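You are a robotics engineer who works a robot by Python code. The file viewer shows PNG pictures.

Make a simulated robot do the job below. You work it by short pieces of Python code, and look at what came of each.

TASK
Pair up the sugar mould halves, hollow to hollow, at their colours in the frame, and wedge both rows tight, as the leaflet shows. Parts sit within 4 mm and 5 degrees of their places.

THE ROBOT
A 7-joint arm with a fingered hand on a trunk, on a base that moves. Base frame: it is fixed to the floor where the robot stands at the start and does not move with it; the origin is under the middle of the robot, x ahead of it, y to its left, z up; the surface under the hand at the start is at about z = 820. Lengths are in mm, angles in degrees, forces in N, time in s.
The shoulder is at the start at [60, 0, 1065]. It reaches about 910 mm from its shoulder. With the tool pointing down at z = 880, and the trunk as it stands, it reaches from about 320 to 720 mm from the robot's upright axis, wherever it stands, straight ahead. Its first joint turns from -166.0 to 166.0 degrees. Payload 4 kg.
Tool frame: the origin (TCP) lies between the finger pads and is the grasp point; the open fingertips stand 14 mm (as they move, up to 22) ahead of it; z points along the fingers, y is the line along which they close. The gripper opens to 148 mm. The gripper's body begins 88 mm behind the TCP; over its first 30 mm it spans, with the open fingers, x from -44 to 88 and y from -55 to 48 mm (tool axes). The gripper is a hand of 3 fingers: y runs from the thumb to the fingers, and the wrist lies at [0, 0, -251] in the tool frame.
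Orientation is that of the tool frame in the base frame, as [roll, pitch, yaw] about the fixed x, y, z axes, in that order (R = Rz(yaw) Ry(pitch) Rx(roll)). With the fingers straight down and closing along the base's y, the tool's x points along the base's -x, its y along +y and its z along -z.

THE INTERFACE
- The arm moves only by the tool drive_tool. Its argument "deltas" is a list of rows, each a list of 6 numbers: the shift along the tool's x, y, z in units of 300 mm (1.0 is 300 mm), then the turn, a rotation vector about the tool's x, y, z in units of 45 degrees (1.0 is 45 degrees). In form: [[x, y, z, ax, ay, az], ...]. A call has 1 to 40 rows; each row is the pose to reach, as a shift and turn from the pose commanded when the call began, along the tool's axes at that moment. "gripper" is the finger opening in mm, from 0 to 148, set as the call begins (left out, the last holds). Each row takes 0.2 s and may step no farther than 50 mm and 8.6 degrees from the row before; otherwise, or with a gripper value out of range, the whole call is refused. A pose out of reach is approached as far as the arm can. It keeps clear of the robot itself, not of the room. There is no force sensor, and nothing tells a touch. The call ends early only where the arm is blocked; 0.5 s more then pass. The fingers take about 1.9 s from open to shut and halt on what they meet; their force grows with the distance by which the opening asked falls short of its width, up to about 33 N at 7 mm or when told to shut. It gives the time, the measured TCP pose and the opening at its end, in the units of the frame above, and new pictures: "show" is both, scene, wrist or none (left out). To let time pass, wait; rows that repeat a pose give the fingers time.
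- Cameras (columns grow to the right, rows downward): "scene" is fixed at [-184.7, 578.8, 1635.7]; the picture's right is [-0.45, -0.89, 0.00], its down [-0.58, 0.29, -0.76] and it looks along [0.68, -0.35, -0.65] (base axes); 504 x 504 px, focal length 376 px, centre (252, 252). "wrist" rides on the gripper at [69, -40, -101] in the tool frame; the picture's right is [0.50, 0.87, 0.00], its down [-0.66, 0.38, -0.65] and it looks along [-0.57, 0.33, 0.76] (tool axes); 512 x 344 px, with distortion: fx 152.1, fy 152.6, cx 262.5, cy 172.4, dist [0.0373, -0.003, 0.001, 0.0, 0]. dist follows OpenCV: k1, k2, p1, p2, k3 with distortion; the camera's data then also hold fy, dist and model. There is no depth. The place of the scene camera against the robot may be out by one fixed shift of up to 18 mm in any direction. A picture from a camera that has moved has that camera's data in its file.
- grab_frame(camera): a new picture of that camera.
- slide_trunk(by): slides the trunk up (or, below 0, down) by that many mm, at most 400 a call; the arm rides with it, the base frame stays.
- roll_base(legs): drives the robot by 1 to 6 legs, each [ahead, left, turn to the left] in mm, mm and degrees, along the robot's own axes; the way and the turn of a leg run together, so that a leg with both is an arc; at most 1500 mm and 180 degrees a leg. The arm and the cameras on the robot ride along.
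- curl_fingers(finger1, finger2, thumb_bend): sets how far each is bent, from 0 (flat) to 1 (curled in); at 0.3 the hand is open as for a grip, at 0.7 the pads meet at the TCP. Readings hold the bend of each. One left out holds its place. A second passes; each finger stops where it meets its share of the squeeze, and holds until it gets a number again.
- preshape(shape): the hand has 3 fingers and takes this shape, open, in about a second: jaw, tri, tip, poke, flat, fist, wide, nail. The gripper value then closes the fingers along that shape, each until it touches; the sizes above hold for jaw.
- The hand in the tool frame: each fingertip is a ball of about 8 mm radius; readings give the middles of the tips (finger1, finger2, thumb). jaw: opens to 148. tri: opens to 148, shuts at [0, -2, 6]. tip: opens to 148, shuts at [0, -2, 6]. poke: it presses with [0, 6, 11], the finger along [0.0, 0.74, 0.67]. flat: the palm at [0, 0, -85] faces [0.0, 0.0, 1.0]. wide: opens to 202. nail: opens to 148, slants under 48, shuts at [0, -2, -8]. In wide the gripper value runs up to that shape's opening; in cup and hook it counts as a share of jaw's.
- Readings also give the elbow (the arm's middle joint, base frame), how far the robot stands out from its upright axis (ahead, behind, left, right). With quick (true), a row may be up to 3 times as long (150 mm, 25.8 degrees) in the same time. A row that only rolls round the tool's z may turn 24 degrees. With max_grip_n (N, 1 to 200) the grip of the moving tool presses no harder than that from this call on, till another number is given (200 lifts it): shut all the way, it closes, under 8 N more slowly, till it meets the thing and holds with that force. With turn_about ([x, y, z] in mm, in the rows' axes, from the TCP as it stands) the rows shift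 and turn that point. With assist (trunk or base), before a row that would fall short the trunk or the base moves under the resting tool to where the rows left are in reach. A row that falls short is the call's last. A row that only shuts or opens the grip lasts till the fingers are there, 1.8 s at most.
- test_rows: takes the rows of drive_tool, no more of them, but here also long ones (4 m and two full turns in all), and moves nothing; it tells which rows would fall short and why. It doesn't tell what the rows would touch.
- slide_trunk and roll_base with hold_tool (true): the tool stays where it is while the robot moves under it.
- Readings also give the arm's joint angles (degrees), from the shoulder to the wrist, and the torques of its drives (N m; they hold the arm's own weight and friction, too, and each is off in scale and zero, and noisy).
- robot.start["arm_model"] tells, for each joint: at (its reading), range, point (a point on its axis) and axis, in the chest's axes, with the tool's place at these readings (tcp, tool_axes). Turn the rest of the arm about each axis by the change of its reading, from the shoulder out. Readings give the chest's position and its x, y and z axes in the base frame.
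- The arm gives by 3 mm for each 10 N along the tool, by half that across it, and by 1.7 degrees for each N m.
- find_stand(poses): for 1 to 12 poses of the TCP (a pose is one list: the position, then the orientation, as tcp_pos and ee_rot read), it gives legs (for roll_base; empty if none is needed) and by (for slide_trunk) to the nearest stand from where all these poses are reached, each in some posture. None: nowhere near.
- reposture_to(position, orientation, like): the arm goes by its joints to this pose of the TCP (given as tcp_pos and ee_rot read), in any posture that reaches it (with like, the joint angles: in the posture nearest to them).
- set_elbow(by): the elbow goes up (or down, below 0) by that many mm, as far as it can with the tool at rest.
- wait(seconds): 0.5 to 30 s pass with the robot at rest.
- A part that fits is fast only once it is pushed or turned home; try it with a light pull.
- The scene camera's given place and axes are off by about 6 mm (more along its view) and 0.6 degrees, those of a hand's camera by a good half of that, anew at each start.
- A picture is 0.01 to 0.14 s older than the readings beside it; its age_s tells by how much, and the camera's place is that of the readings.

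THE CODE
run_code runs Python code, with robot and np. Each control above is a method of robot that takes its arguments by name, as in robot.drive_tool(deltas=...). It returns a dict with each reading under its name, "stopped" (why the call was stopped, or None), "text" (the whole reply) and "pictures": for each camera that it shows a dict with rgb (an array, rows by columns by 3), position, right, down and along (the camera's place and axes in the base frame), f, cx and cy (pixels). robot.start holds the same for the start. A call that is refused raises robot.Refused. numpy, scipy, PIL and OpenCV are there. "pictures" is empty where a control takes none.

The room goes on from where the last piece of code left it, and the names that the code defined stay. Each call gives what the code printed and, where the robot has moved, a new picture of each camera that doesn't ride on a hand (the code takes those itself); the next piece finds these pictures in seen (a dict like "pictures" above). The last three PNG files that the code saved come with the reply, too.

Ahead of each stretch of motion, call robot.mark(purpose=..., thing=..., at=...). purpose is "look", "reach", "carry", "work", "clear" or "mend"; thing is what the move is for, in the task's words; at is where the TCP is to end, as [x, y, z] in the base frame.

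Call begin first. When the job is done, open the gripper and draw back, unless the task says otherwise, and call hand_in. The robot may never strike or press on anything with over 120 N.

Request:
begin()

```text
The code runs in /workdir/runs/start0.
time_s: 0.0
tcp_pos: [387.3, 31.5, 1099.8]
ee_rot: [-180.0, 0.0, -180.0]
opening: 147.8
shape: jaw
bend: [0.3, 0.3, 0.3]
fingertips: [[71.3, 40.9, 5.7], [-70.4, 41.7, 6.5], [-0.9, -82.3, 6.6]]
joint angles: [-3.1, -5.0, 2.2, 111.1, 0.2, 73.9, -84.7]
joint torques: [0.1, -7.05, 0.42, -6.31, -0.05, 0.05, 0.06]
elbow: [66.3, 0.5, 1404.2]
trunk travel left (down, up): [-500.0, 90.0]
robot x, y, heading: [3.7, -1.0, -0.0]
stands out: [469.0, 285.0, 339.0, 261.0]
chest position: [0.5, 0.0, 1066.6]
chest axes: [[1.0, 0.0, 0.0], [0.0, 1.0, -0.0001], [0.0, 0.0001, 1.0]]
at 0 s; pictures: scene
```

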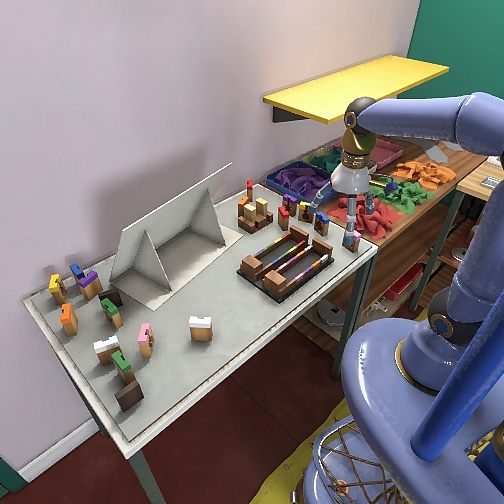

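```python
from PIL import Image
import cv2, json
print(robot.start.keys())
print(robot.start['text'])
print(robot.start['arm_model'])
r=robot.grab_frame(camera='scene'); S0=r['pictures']['scene']
r=robot.grab_frame(camera='wrist'); W0=r['pictures']['wrist']
print({k:v for k,v in S0.items() if k!='rgb'})
print({k:v for k,v in W0.items() if k!='rgb'})
def save(img,name,crop=None,s=3):
    im=Image.fromarray(np.asarray(img).astype(np.uint8))
    if crop: im=im.crop(crop)
    im=im.resize((int(im.width*s),int(im.height*s)),Image.LANCZOS); im.save(name)
save(W0['rgb'],'w0.png',s=3)
save(S0['rgb'],'s0a.png',(220,165,390,315),s=7)
save(S0['rgb'],'s0b.png',(20,150,260,430),s=5)
```

```text
dict_keys(['stopped', 'text', 'time_s', 'tcp_pos', 'ee_rot', 'opening', 'shape', 'bend', 'fingertips', 'joint angles', 'joint torques', 'elbow', 'trunk travel left (down, up)', 'robot x, y, heading', 'stands out', 'chest position', 'chest axes', 'pictures', 'arm_model'])
time_s: 0.0
tcp_pos: [387.3, 31.5, 1099.8]
ee_rot: [-180.0, 0.0, -180.0]
opening: 147.8
shape: jaw
bend: [0.3, 0.3, 0.3]
fingertips: [[71.3, 40.9, 5.7], [-70.4, 41.7, 6.5], [-0.9, -82.3, 6.6]]
joint angles: [-3.1, -5.0, 2.2, 111.1, 0.2, 73.9, -84.7]
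joint torques: [0.1, -7.05, 0.42, -6.31, -0.05, 0.05, 0.06]
elbow: [66.3, 0.5, 1404.2]
trunk travel left (down, up): [-500.0, 90.0]
robot x, y, heading: [3.7, -1.0, -0.0]
stands out: [469.0, 285.0, 339.0, 261.0]
chest position: [0.5, 0.0, 1066.6]
chest axes: [[1.0, 0.0, 0.0], [0.0, 1.0, -0.0001], [0.0, 0.0001, 1.0]]
{'at': [-3.11, -5.02, 2.24, 111.08, 0.2, 73.93, -84.71], 'range': [[-164.0, 164.0], [-84.0, 118.0], [-147.0, 147.0], [2.0, 147.0], [-164.0, 164.0], [-115.0, 115.0], [-172.0, 172.0]], 'point': [[60.0, -0.1, -163.7], [60.0, -0.1, -1.8], [51.2, -0.6, 98.8], [66.8, 1.7, 336.7], [175.9, 11.9, 343.1], [386.3, 31.4, 282.3], [386.3, 31.4, 212.3]], 'axis': [[0.0, 0.0001, -1.0], [-0.0542, 0.9985, 0.0001], [-0.0873, -0.0048, 0.9962], [-0.0931, 0.9957, -0.0033], [0.9568, 0.0885, -0.2768], [-0.0922, 0.9957, 0.0], [0.0, 0.0, -1.0]], 'slides': [False, False, False, False, False, False, False], 'tcp': [386.3, 31.4, 31.6], 'tool_axes': [[-1.0, 0.0001, 0.0], [0.0001, 1.0, 0.0], [0.0, 0.0, -1.0]]}
{'position': array([-184.7,  578.8, 1635.7]), 'right': array([-0.4543, -0.8908,  0.    ]), 'down': array([-0.5782,  0.2949, -0.7607]), 'along': array([ 0.6777, -0.3456, -0.6491]), 'f': 375.7, 'cx': 252.0, 'cy': 252.0, 'age_s': 0.046}
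{'position': array([ 319.9,   -8.6, 1202.8]), 'right': array([-4.984e-01,  8.669e-01, -7.000e-04]), 'down': array([0.6559, 0.3777, 0.6536]), 'along': array([ 0.5669,  0.3253, -0.7568]), 'f': 152.1, 'cx': 262.5, 'cy': 172.4, 'fy': 152.6, 'dist': array([ 0.0373, -0.003 ,  0.001 ,  0.    ,  0.    ]), 'model': 'radial', 'age_s': 0.022}
at 0 s; pictures: w0.png, s0a.png, s0b.png
```

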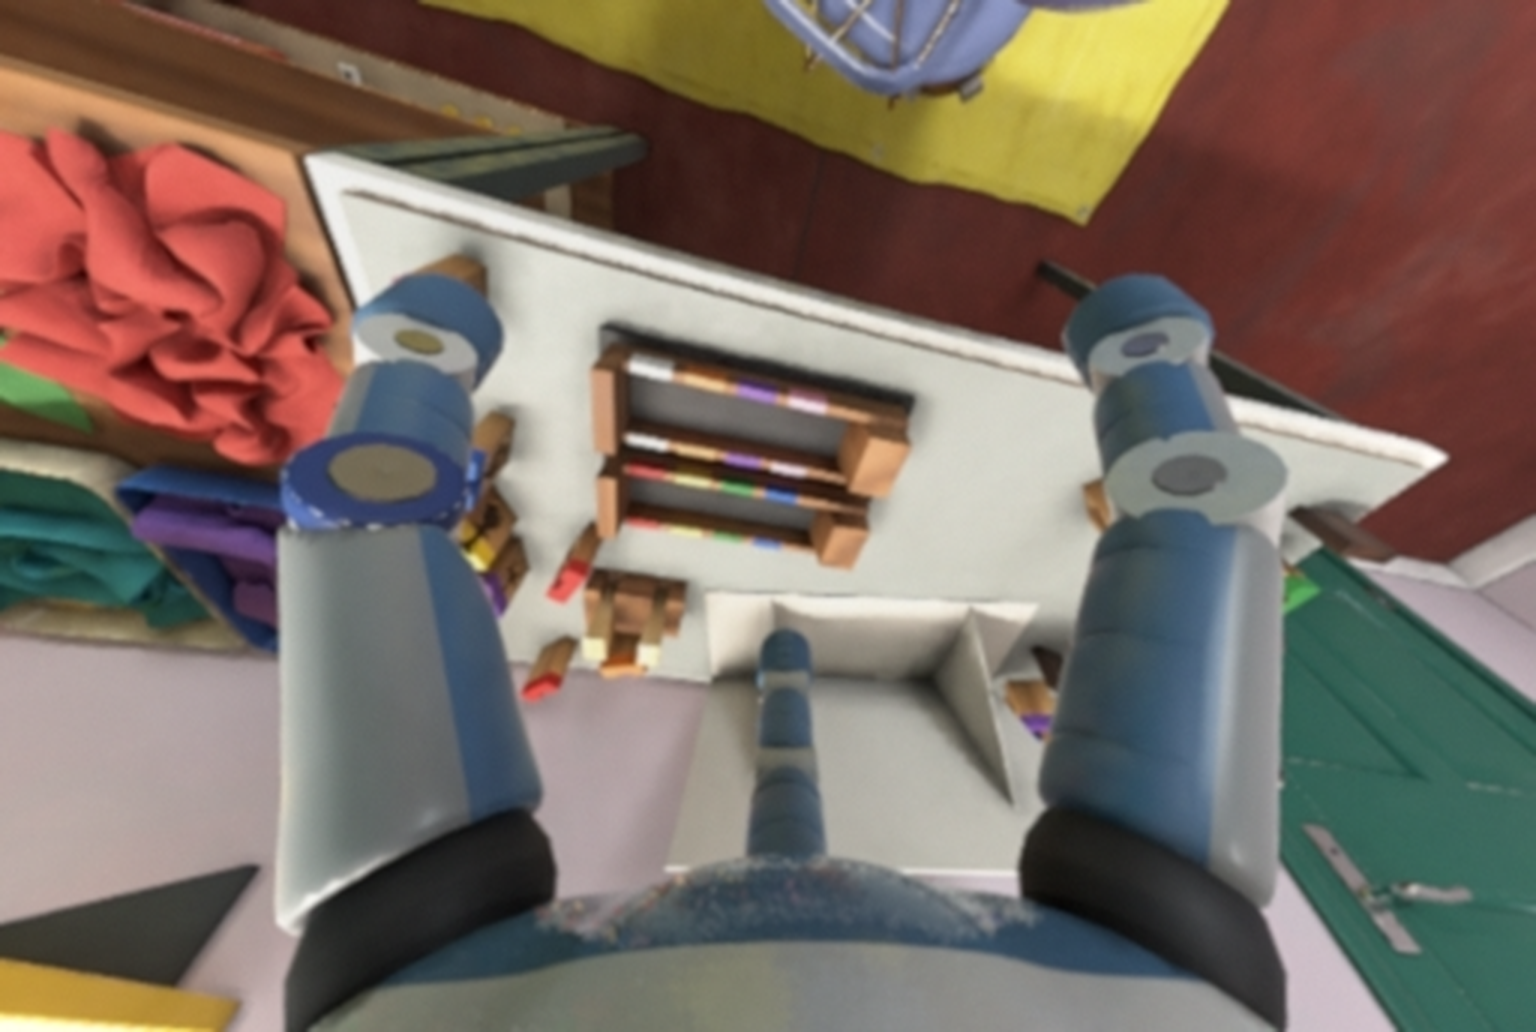

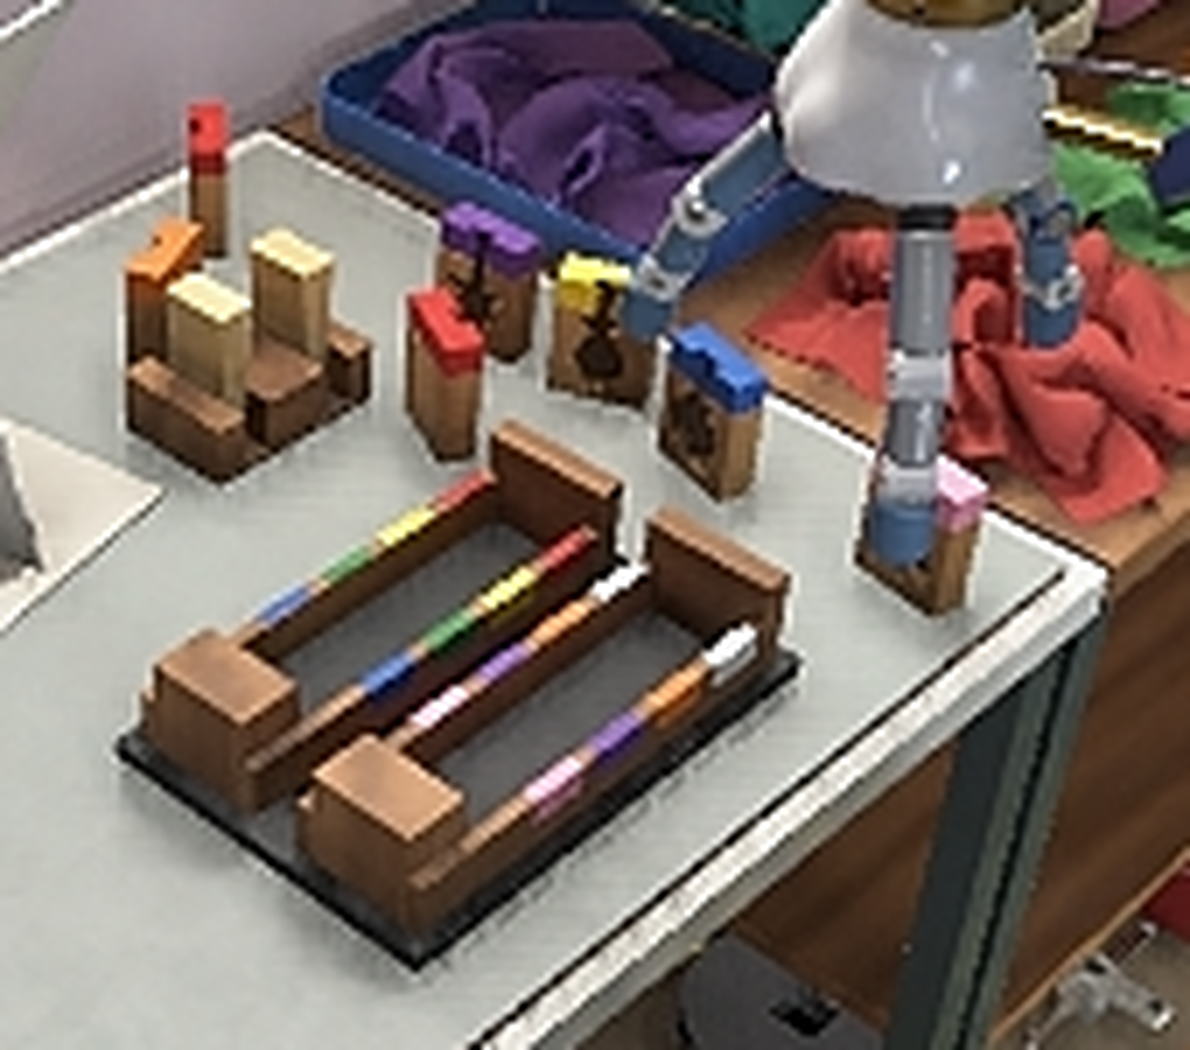

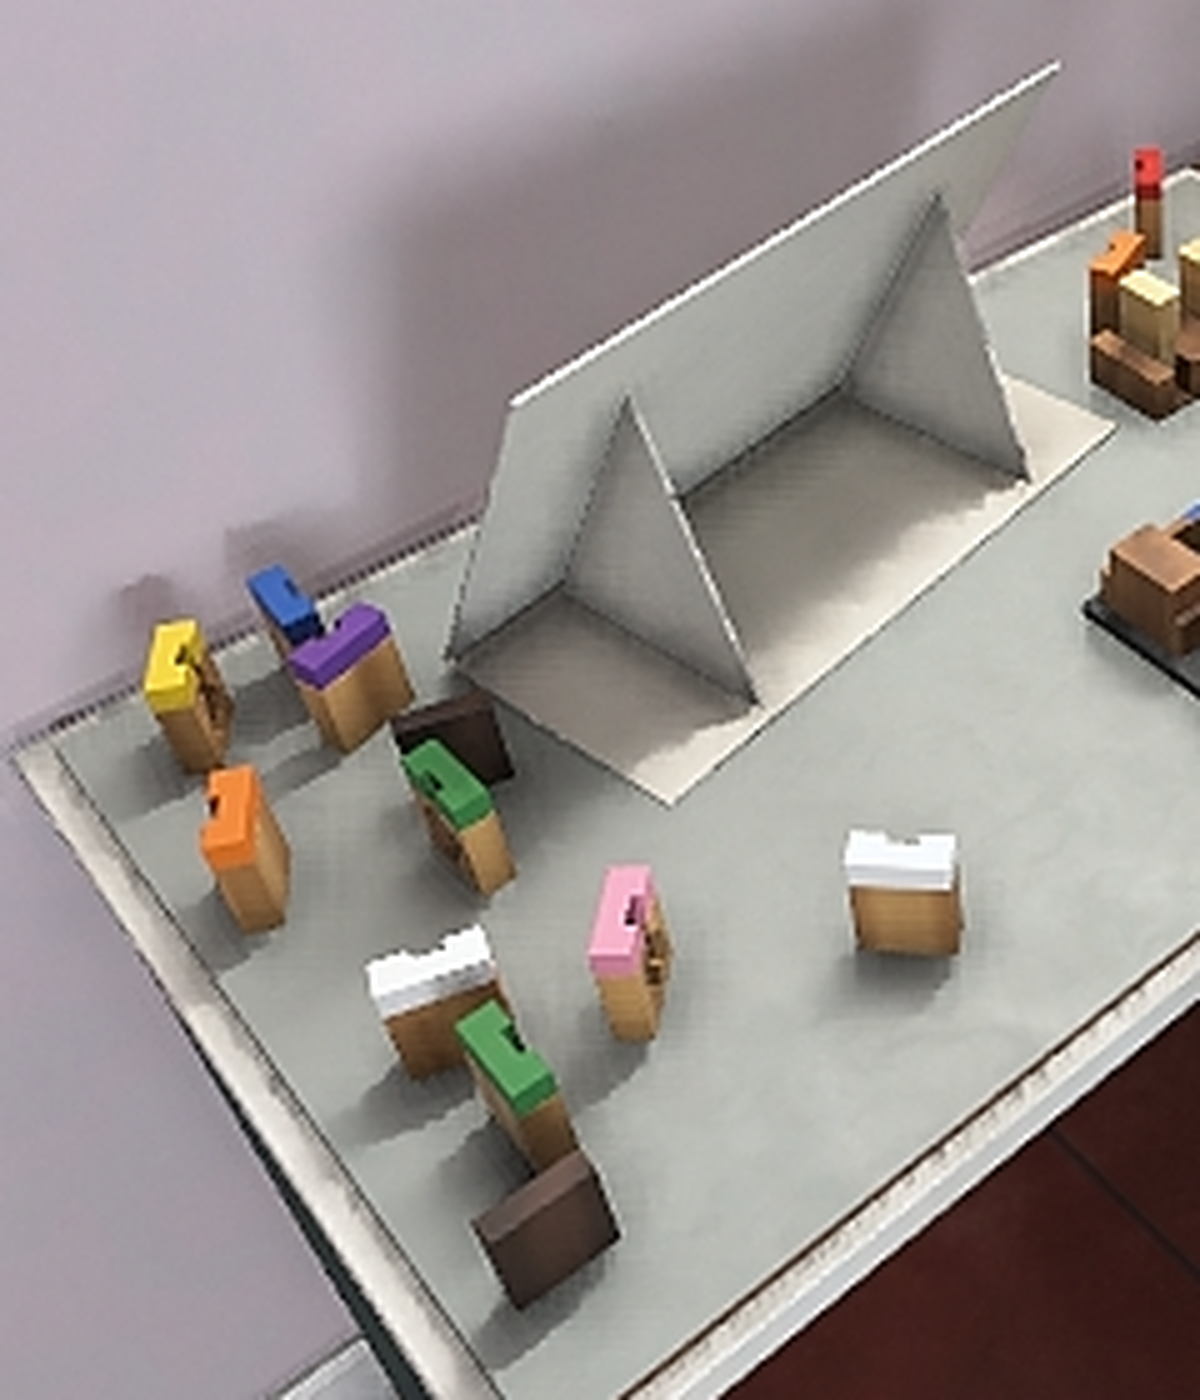

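```python
from scipy.spatial.transform import Rotation as Rot
from scipy.optimize import least_squares
import time,pickle
def avg(cam,n=6):
    ps=[robot.grab_frame(camera=cam)['pictures'][cam] for _ in range(n)]
    p=dict(ps[-1]); p['rgb']=np.mean([q['rgb'].astype(float) for q in ps],0)
    print('noise',np.std(ps[0]['rgb'].astype(float)-ps[-1]['rgb'].astype(float)))
    return p
def Rc(c):
    M=np.array([c['right'],c['down'],c['along']],float); U,_,V=np.linalg.svd(M); return U@V
def proj(c,P):
    P=np.atleast_2d(np.array(P,float)); q=(P-c['position'])@Rc(c).T
    x=q[:,0]/q[:,2]; y=q[:,1]/q[:,2]
    if 'dist' in c:
        k1,k2,p1,p2,k3=c['dist']; r2=x*x+y*y; d=1+k1*r2+k2*r2*r2+k3*r2**3
        x,y=x*d+2*p1*x*y+p2*(r2+2*x*x), y*d+p1*(r2+2*y*y)+2*p2*x*y
    return np.stack([c['f']*x+c['cx'],c.get('fy',c['f'])*y+c['cy']],1)
def ray(c,uv):
    uv=np.atleast_2d(np.array(uv,float))
    xd=(uv[:,0]-c['cx'])/c['f']; yd=(uv[:,1]-c['cy'])/c.get('fy',c['f']); x,y=xd.copy(),yd.copy()
    if 'dist' in c:
        k1,k2,p1,p2,k3=c['dist']
        for _ in range(30):
            r2=x*x+y*y; d=1+k1*r2+k2*r2*r2+k3*r2**3
            x,y=(xd-2*p1*x*y-p2*(r2+2*x*x))/d,(yd-p1*(r2+2*y*y)-2*p2*x*y)/d
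    d=np.stack([x,y,np.ones_like(x)],1)@Rc(c); return d/np.linalg.norm(d,axis=1,keepdims=True)
def onz(c,uv,z):
    d=ray(c,uv); t=(z-c['position'][2])/d[:,2]; return c['position']+d*t[:,None]
np.set_printoptions(precision=1,suppress=True,linewidth=160)
S0=avg('scene');W0=avg('wrist')
a=lambda x,y:(220+x/7,165+y/7)
b=lambda x,y:(20+x/5,150+y/5)
for n,p in dict(base1=b(670,805),base2=b(1115,428),base3=b(448,660),tabFL=b(12,755),tabFR=a(268,132),tabNR=a(1108,578),tabNL=(128,458),fr1=a(118,752),fr2=a(418,970),fr3=a(802,668)).items():
    print(n,onz(S0,p,820)[0])
print(onz(S0,[b(515,403),b(1058,66)],1000),onz(S0,[b(515,403),b(1058,66)],1040))
print(onz(W0,[(668/3,868/3),(708/3,595/3),(1035/3,605/3),(305/3,155/3),(1445/3,457/3),(605/3,325/3),(915/3,398/3)],820))
def ortho(c,z,xr,yr,s=2):
    # picture: up=+x, left=+y
    xs=np.arange(xr[1],xr[0],-1/s); ys=np.arange(yr[1],yr[0],-1/s)
    X,Y=np.meshgrid(xs,ys,indexing='ij'); P=np.stack([X.ravel(),Y.ravel(),np.full(X.size,z)],1)
    uv=proj(c,P).reshape(X.shape+(2,)).astype(np.float32)
    im=cv2.remap(np.clip(c['rgb'],0,255).astype(np.uint8),uv[...,0]-.5,uv[...,1]-.5,cv2.INTER_CUBIC)
    dep=((P-c['position'])@Rc(c)[2]).reshape(X.shape); im[dep<=0]=0
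    return np.ascontiguousarray(im)
def grid(im,xr,yr,s,step=100):
    for x in np.arange(np.ceil(xr[0]/step)*step,xr[1],step):
        v=int((xr[1]-x)*s); cv2.line(im,(0,v),(12,v),(255,255,0),1); cv2.putText(im,str(int(x)),(14,v+4),0,.45,(255,255,0),1)
        for y in np.arange(np.ceil(yr[0]/step)*step,yr[1],step):
            u=int((yr[1]-y)*s); cv2.drawMarker(im,(u,v),(0,255,255),0,7,1)
    for y in np.arange(np.ceil(yr[0]/step)*step,yr[1],step):
        u=int((yr[1]-y)*s); cv2.line(im,(u,0),(u,12),(255,255,0),1); cv2.putText(im,str(int(y)),(u-14,26),0,.45,(255,255,0),1)
    return im
xr=(200,1000);yr=(-400,850)
Image.fromarray(grid(ortho(S0,820,xr,yr,1.2),xr,yr,1.2)).save('o1.png')
Image.fromarray(grid(ortho(W0,820,xr,yr,1.2),xr,yr,1.2)).save('o2.png')
```

```text
noise 1.0802306508511397
noise 3.1697973856110178
base1 [564.  507.8 820. ]
base2 [760.7 132.3 820. ]
base3 [738.9 596.7 820. ]
tabFL [774.5 837.5 820. ]
tabFR [1052.1  -81.9  820. ]
tabNR [ 492.9 -247.6  820. ]
tabNL [205.9 663.  820. ]
fr1 [600.4 231.9 820. ]
fr2 [426.7 177.4 820. ]
fr3 [507. -76. 820.]
[[ 724.8  519.5 1000. ]
 [ 951.9   81.7 1000. ]] [[ 667.5  523.2 1040. ]
 [ 880.3  113.  1040. ]]
[[2013.9  543.2  820. ]
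 [ 773.   132.8  820. ]
 [ 576.   511.8  820. ]
 [ 495.6 -263.7  820. ]
 [ 231.5  655.4  820. ]
 [ 502.9  -73.6  820. ]
 [ 426.6  185.   820. ]]
at 0 s; pictures: o1.png, o2.png
```

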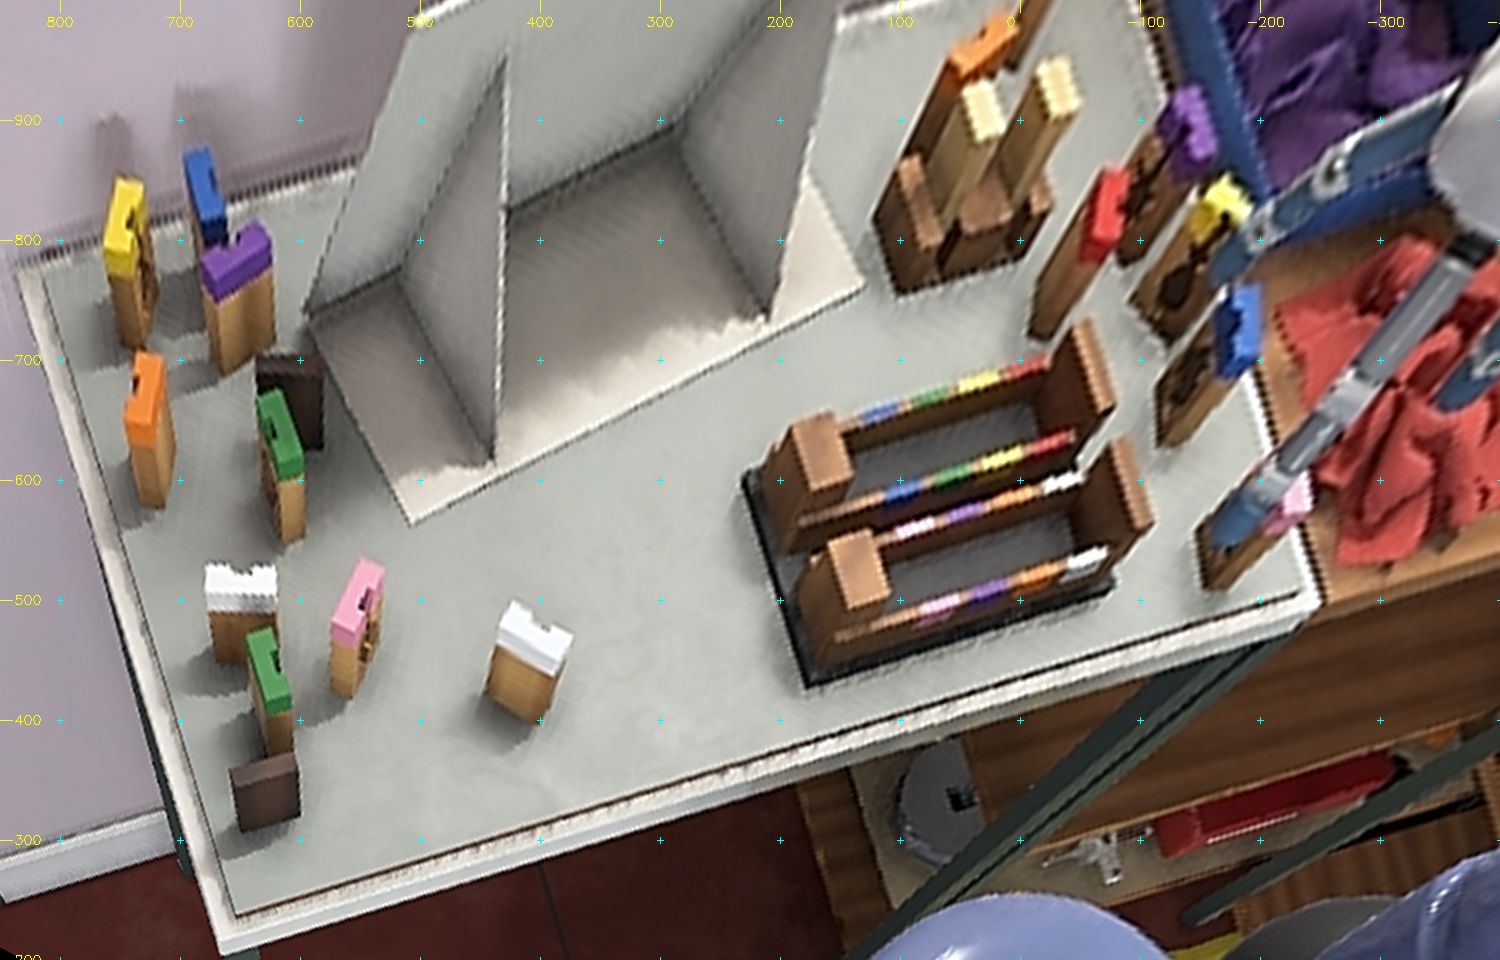

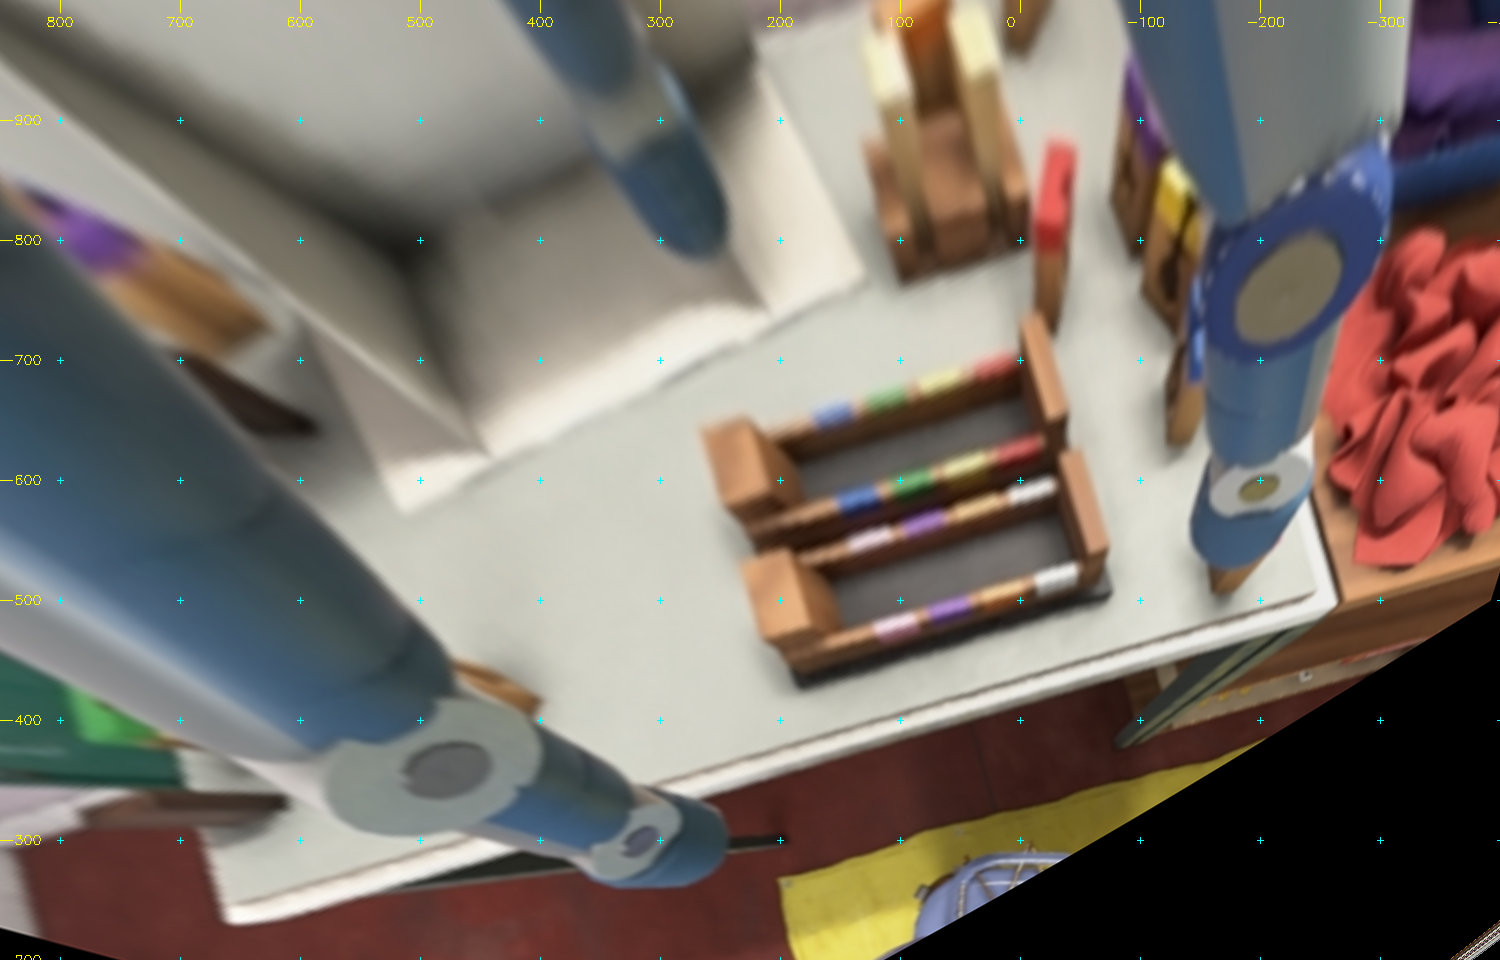

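```python
save(S0['rgb'],'a.png',(0,380,200,504),s=6)
save(S0['rgb'],'b.png',(0,0,504,504),s=3)
def tri(obs):
    A=np.zeros((3,3));B=np.zeros(3)
    for c,uv in obs:
        d=ray(c,uv)[0]; M=np.eye(3)-np.outer(d,d); A+=M; B+=M@c['position']
    P=np.linalg.solve(A,B)
    return P,[float(np.round(np.linalg.norm(proj(c,P)[0]-uv),1)) for c,uv in obs]
print(tri([(S0,b(1058,66)),(W0,(668/3,868/3))]))
print(tri([(S0,b(628,397)),(W0,(1013/3,803/3))]))
print(tri([(S0,b(670,805)),(W0,(1035/3,605/3))]))
print(tri([(S0,b(1115,428)),(W0,(708/3,595/3))]))
```

```text
(array([ 796.6,  148.7, 1091.2]), [1.4, 2.1])
(array([ 671.1,  465.7, 1025.8]), [1.2, 1.1])
(array([571. , 508. , 819.2]), [1.6, 1.2])
(array([765.3, 131.3, 821.3]), [1.1, 1.1])
at 0 s; pictures: a.png, b.png
```

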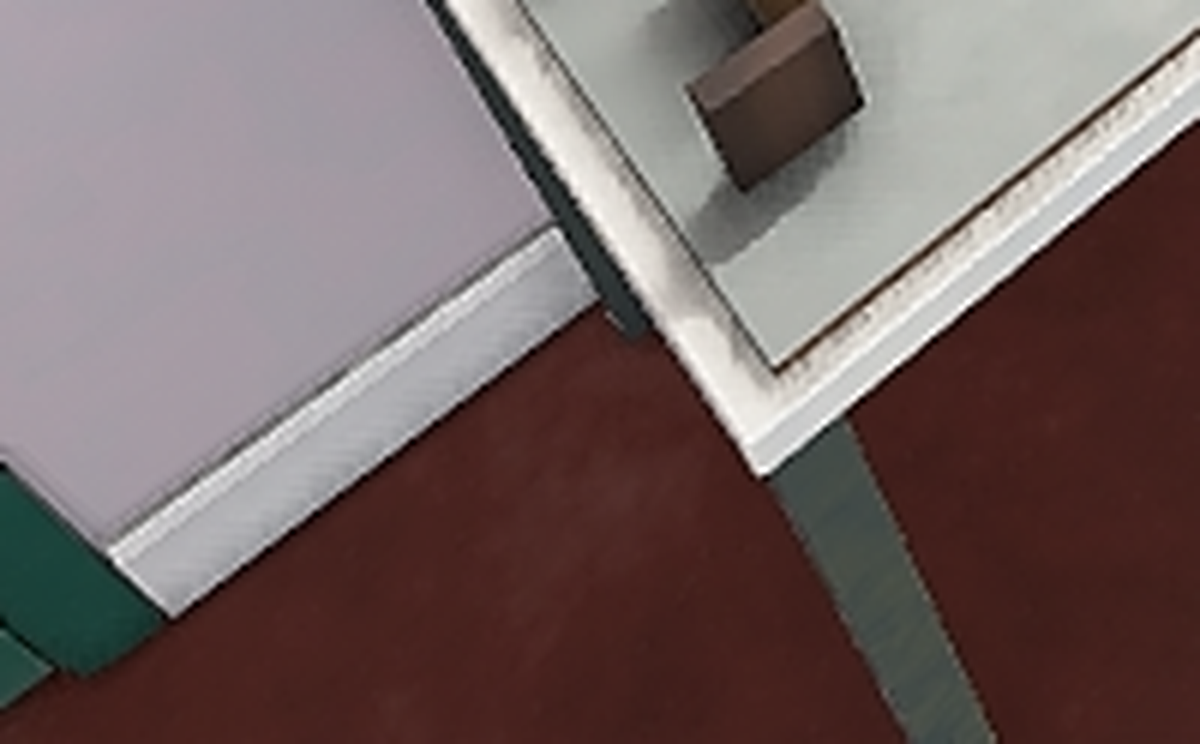

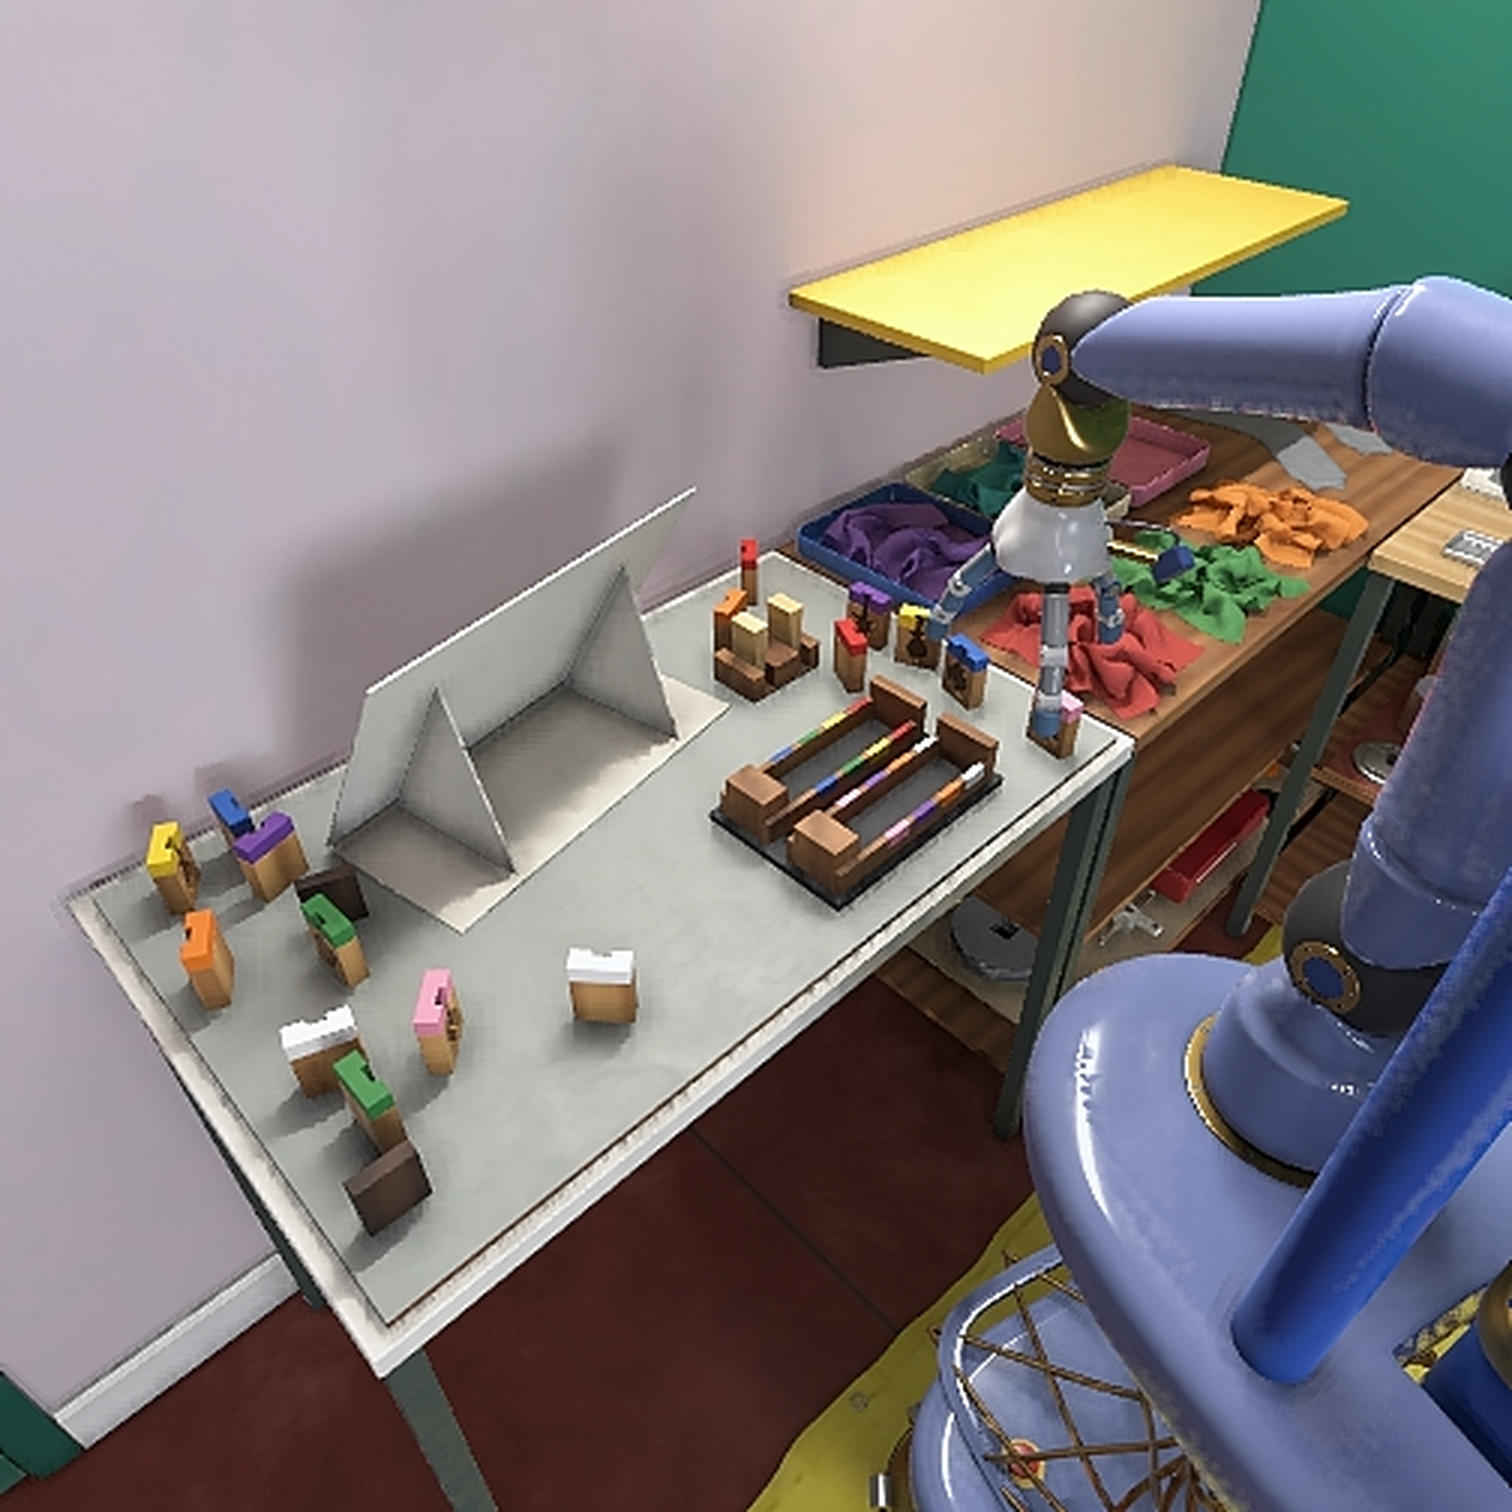

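```python
th=np.radians(16.9); Ut=np.array([np.cos(th),np.sin(th),0]); Vt=np.array([-np.sin(th),np.cos(th),0])
def toT(P): P=np.atleast_2d(P); return np.stack([P@Ut,P@Vt,P[:,2]],1)
def frT(u,v,z): return u*Ut+v*Vt+np.array([0,0,z])
print('skirt',toT(onz(S0,[(172/6,380+617/6),(598/6,380+300/6)],0)))
print('legs',toT(onz(S0,[(632/6,380+340/6),(1005/3,1140/3)],0)))
print('table',toT(onz(S0,[(762/6,380+445/6),b(12,755),a(268,132),a(1108,570)],820)))
out=np.array([(1270,965),(1180,954),(1110,966),(1060,1000),(1032,1050),(1026,1110),(1040,1180),(1075,1250),(1130,1320),(1200,1390),(1280,1455),(1360,1510)])/3
for z in (750,800,850): print(z,onz(S0,out,z)[:,:2].T)
out2=np.array([(1055,1248),(990,1280),(945,1330),(915,1420),(912,1490)])/3
for z in (200,300,400): print(z,onz(S0,out2,z)[:,:2].T)
for z in (200,300,400): print(z,onz(W0,np.array([(765,0),(800,45),(850,80),(900,95),(960,78),(1010,35)])/3,z)[:,:2].T)
for z in (750,800,850): print(z,onz(W0,np.array([(1030,8),(1080,14),(1150,0)])/3,z)[:,:2].T)
print('shelf',[toT(onz(S0,np.array([(790,293),(988,360)])/3,z)) for z in (1200,1250,1300)])
im=np.clip(S0['rgb'],0,255).astype(np.uint8); im=cv2.resize(im,None,fx=3,fy=3,interpolation=cv2.INTER_CUBIC)
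for z in range(0,1101,100):
    for P,col in (((3.7,-1,z),(255,255,0)),((63.7,-1,z),(255,0,0))):
        p=proj(S0,P)[0]*3; cv2.circle(im,(int(p[0]),int(p[1])),4,col,-1); cv2.putText(im,str(z),(int(p[0])+5,int(p[1])),0,.5,col,1)
Image.fromarray(im[700:,800:]).resize((1424,1624)).save('a.png')
```

```text
skirt [[977.6 867.    0. ]
 [976.2 571.4   0. ]]
legs [[ 933.2  567.2    0. ]
 [ 415.5 -353.1    0. ]]
table [[ 397.8  572.2  820. ]
 [ 984.5  576.1  820. ]
 [ 982.8 -384.2  820. ]
 [ 403.  -385.5  820. ]]
750 [[ 222.5  273.8  293.8  283.3  249.6  201.5  142.7   81.8   19.6  -42.1  -99.5 -148.4]
 [-202.7 -132.9  -60.1   10.6   70.   113.6  144.   156.5  154.2  142.4  123.   100.2]]
800 [[ 199.5  247.9  266.8  256.9  225.1  179.7  124.2   66.8    8.1  -50.1 -104.3 -150.5]
 [-158.6  -92.7  -24.    42.7   98.8  139.9  168.5  180.3  178.2  167.   148.7  127.2]]
850 [[ 176.5  222.   239.8  230.4  200.6  157.9  105.7   51.7   -3.4  -58.2 -109.1 -152.5]
 [-114.4  -52.5   12.    74.8  127.5  166.2  193.1  204.2  202.2  191.7  174.4  154.3]]
200 [[261.2 265.6 240.6 172.4 114.2]
 [-84.4  15.5 101.2 189.5 231.5]]
300 [[230.2 234.3 211.  147.6  93.3]
 [-38.2  54.7 134.5 216.6 255.7]]
400 [[199.1 202.9 181.3 122.7  72.5]
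 [  8.   93.9 167.7 243.7 279.9]]
200 [[235.2 247.2 239.8 214.3 154.1  85.5]
 [-95.5 -29.5  57.4 136.3 205.5 237.7]]
300 [[243.6 254.4 247.8 224.9 170.6 108.8]
 [-86.9 -27.4  50.8 121.8 184.1 213.2]]
400 [[252.1 261.7 255.8 235.4 187.2 132.2]
 [-78.2 -25.3  44.2 107.4 162.8 188.6]]
750 [[199.6 185.7 160.5]
 [104.7 135.3 169.3]]
800 [[212.9 200.5 178.1]
 [ 92.1 119.4 149.7]]
850 [[226.2 215.3 195.7]
 [ 79.6 103.5 130. ]]
shelf [array([[ 922.4, -343.1, 1200. ],
       [ 641.3, -344.4, 1200. ]]), array([[ 815.5, -234. , 1250. ],
       [ 566.8, -235.1, 1250. ]]), array([[ 708.7, -124.9, 1300. ],
       [ 492.2, -125.9, 1300. ]])]
at 0 s; pictures: a.png
```

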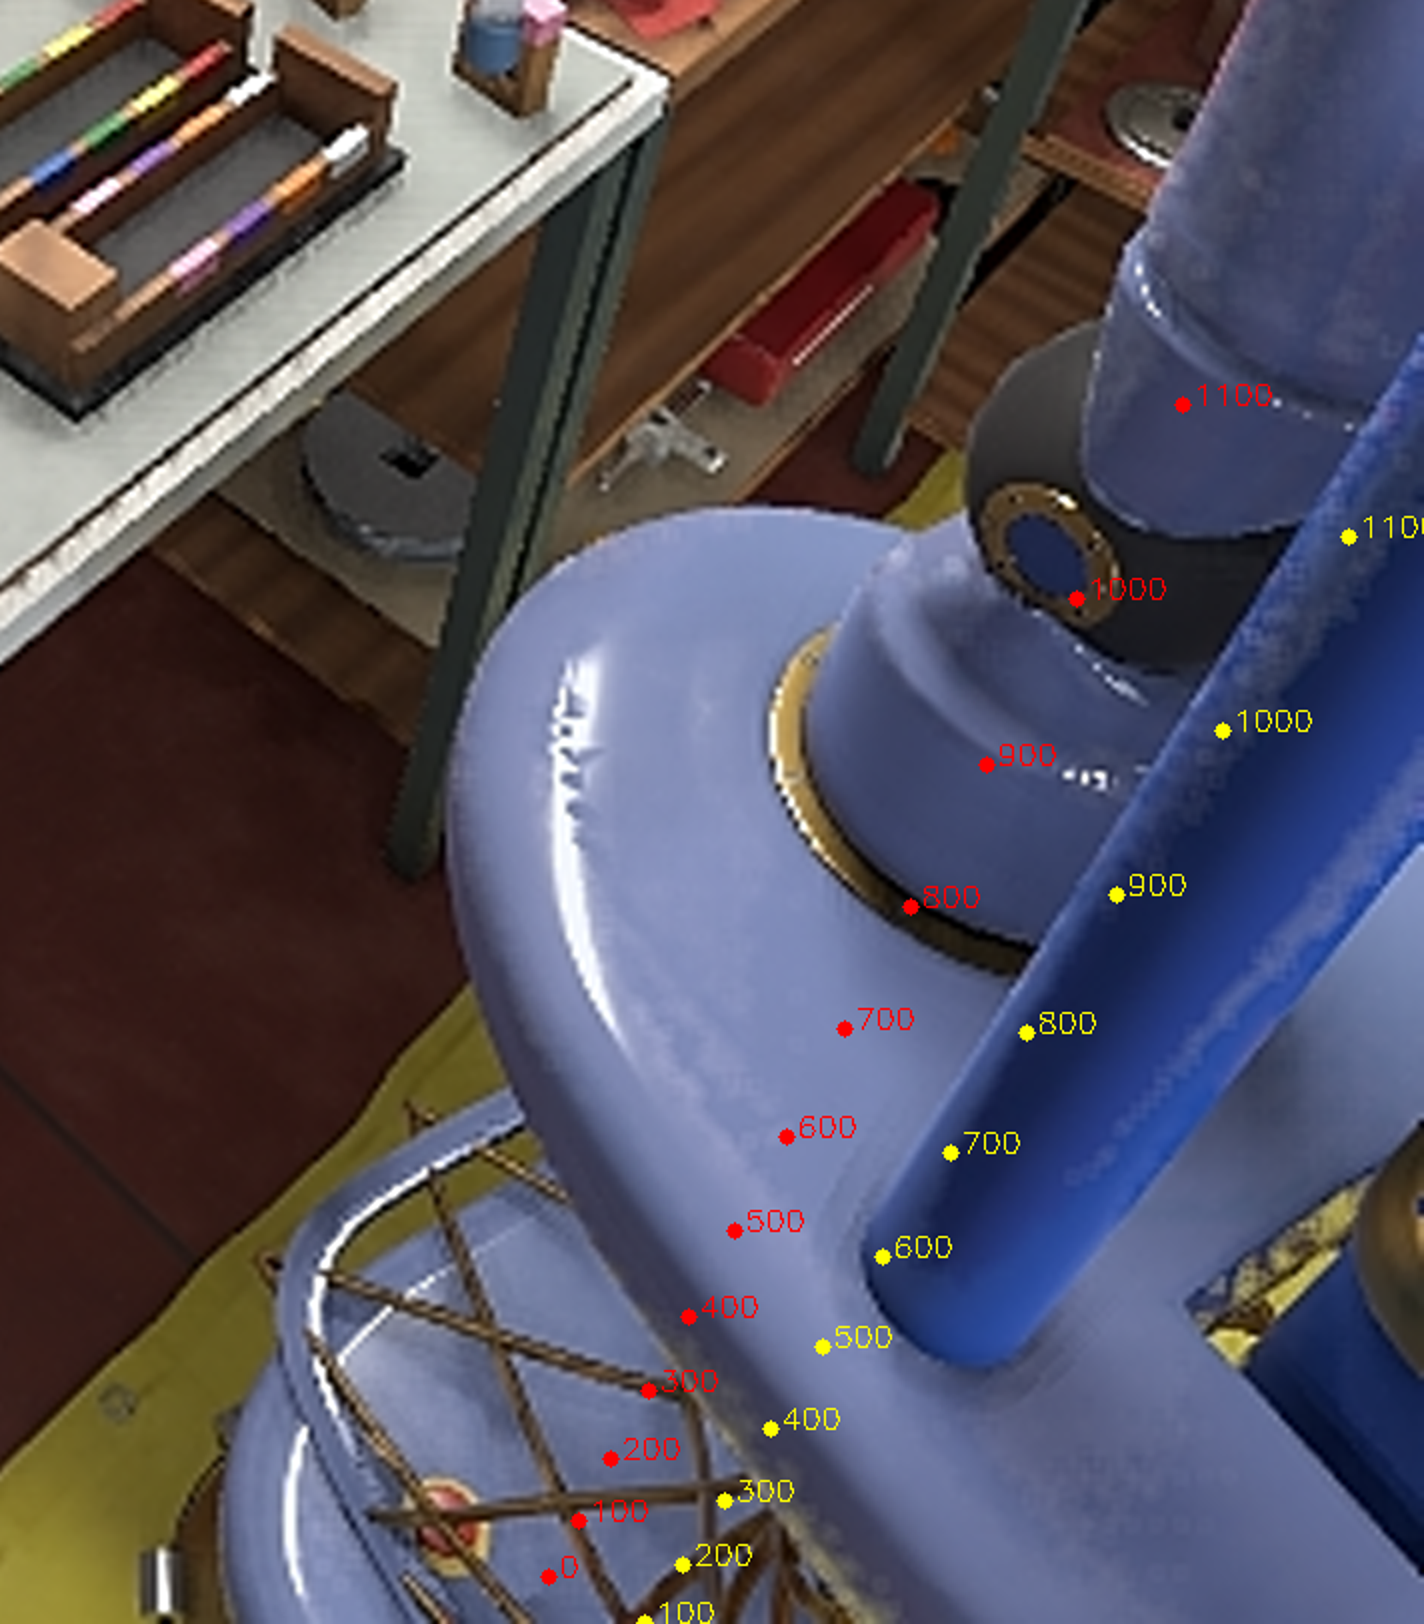

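```python
def orthoT(c,z,ur,vr,s=2,step=50,g=True):
    us=np.arange(ur[1],ur[0],-1/s); vs=np.arange(vr[1],vr[0],-1/s)
    U,V=np.meshgrid(us,vs,indexing='ij'); P=U.reshape(-1,1)*Ut+V.reshape(-1,1)*Vt+np.array([0,0,z])
    uv=proj(c,P).reshape(U.shape+(2,)).astype(np.float32)
    im=cv2.remap(np.clip(c['rgb'],0,255).astype(np.uint8),uv[...,0]-.5,uv[...,1]-.5,cv2.INTER_CUBIC)
    dep=((P-c['position'])@Rc(c)[2]).reshape(U.shape); im[dep<=0]=0
    im=np.ascontiguousarray(im)
    return grid(im,ur,vr,s,step) if g else im
# height of a half: white one, near corner top and bottom
pb=onz(S0,b(957,953),820)[0]; d=ray(S0,b(951,870))[0]
t=((pb-S0['position'])[:2]@d[:2])/(d[:2]@d[:2]); print(pb,S0['position']+t*d)
pb=onz(S0,b(347,753),820)[0]; d=ray(S0,b(312,668))[0]
t=((pb-S0['position'])[:2]@d[:2])/(d[:2]@d[:2]); print(pb,S0['position']+t*d)
pb=onz(S0,b(520,1308),820)[0]; d=ray(S0,b(484,1243))[0]
t=((pb-S0['position'])[:2]@d[:2])/(d[:2]@d[:2]); print(pb,S0['position']+t*d)
Image.fromarray(orthoT(S0,895,(420,1000),(200,600),2.5)).save('o1.png')
Image.fromarray(orthoT(S0,895,(420,1000),(-420,80),2.5)).save('o2.png')
```

```text
[396.6 401.8 820. ] [396.1 400.1 888. ]
[687.8 664.  820. ] [687.8 663.9 889.9]
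[307.7 648.6 820. ] [307.3 650.8 879.6]
at 0 s; pictures: o1.png, o2.png
```

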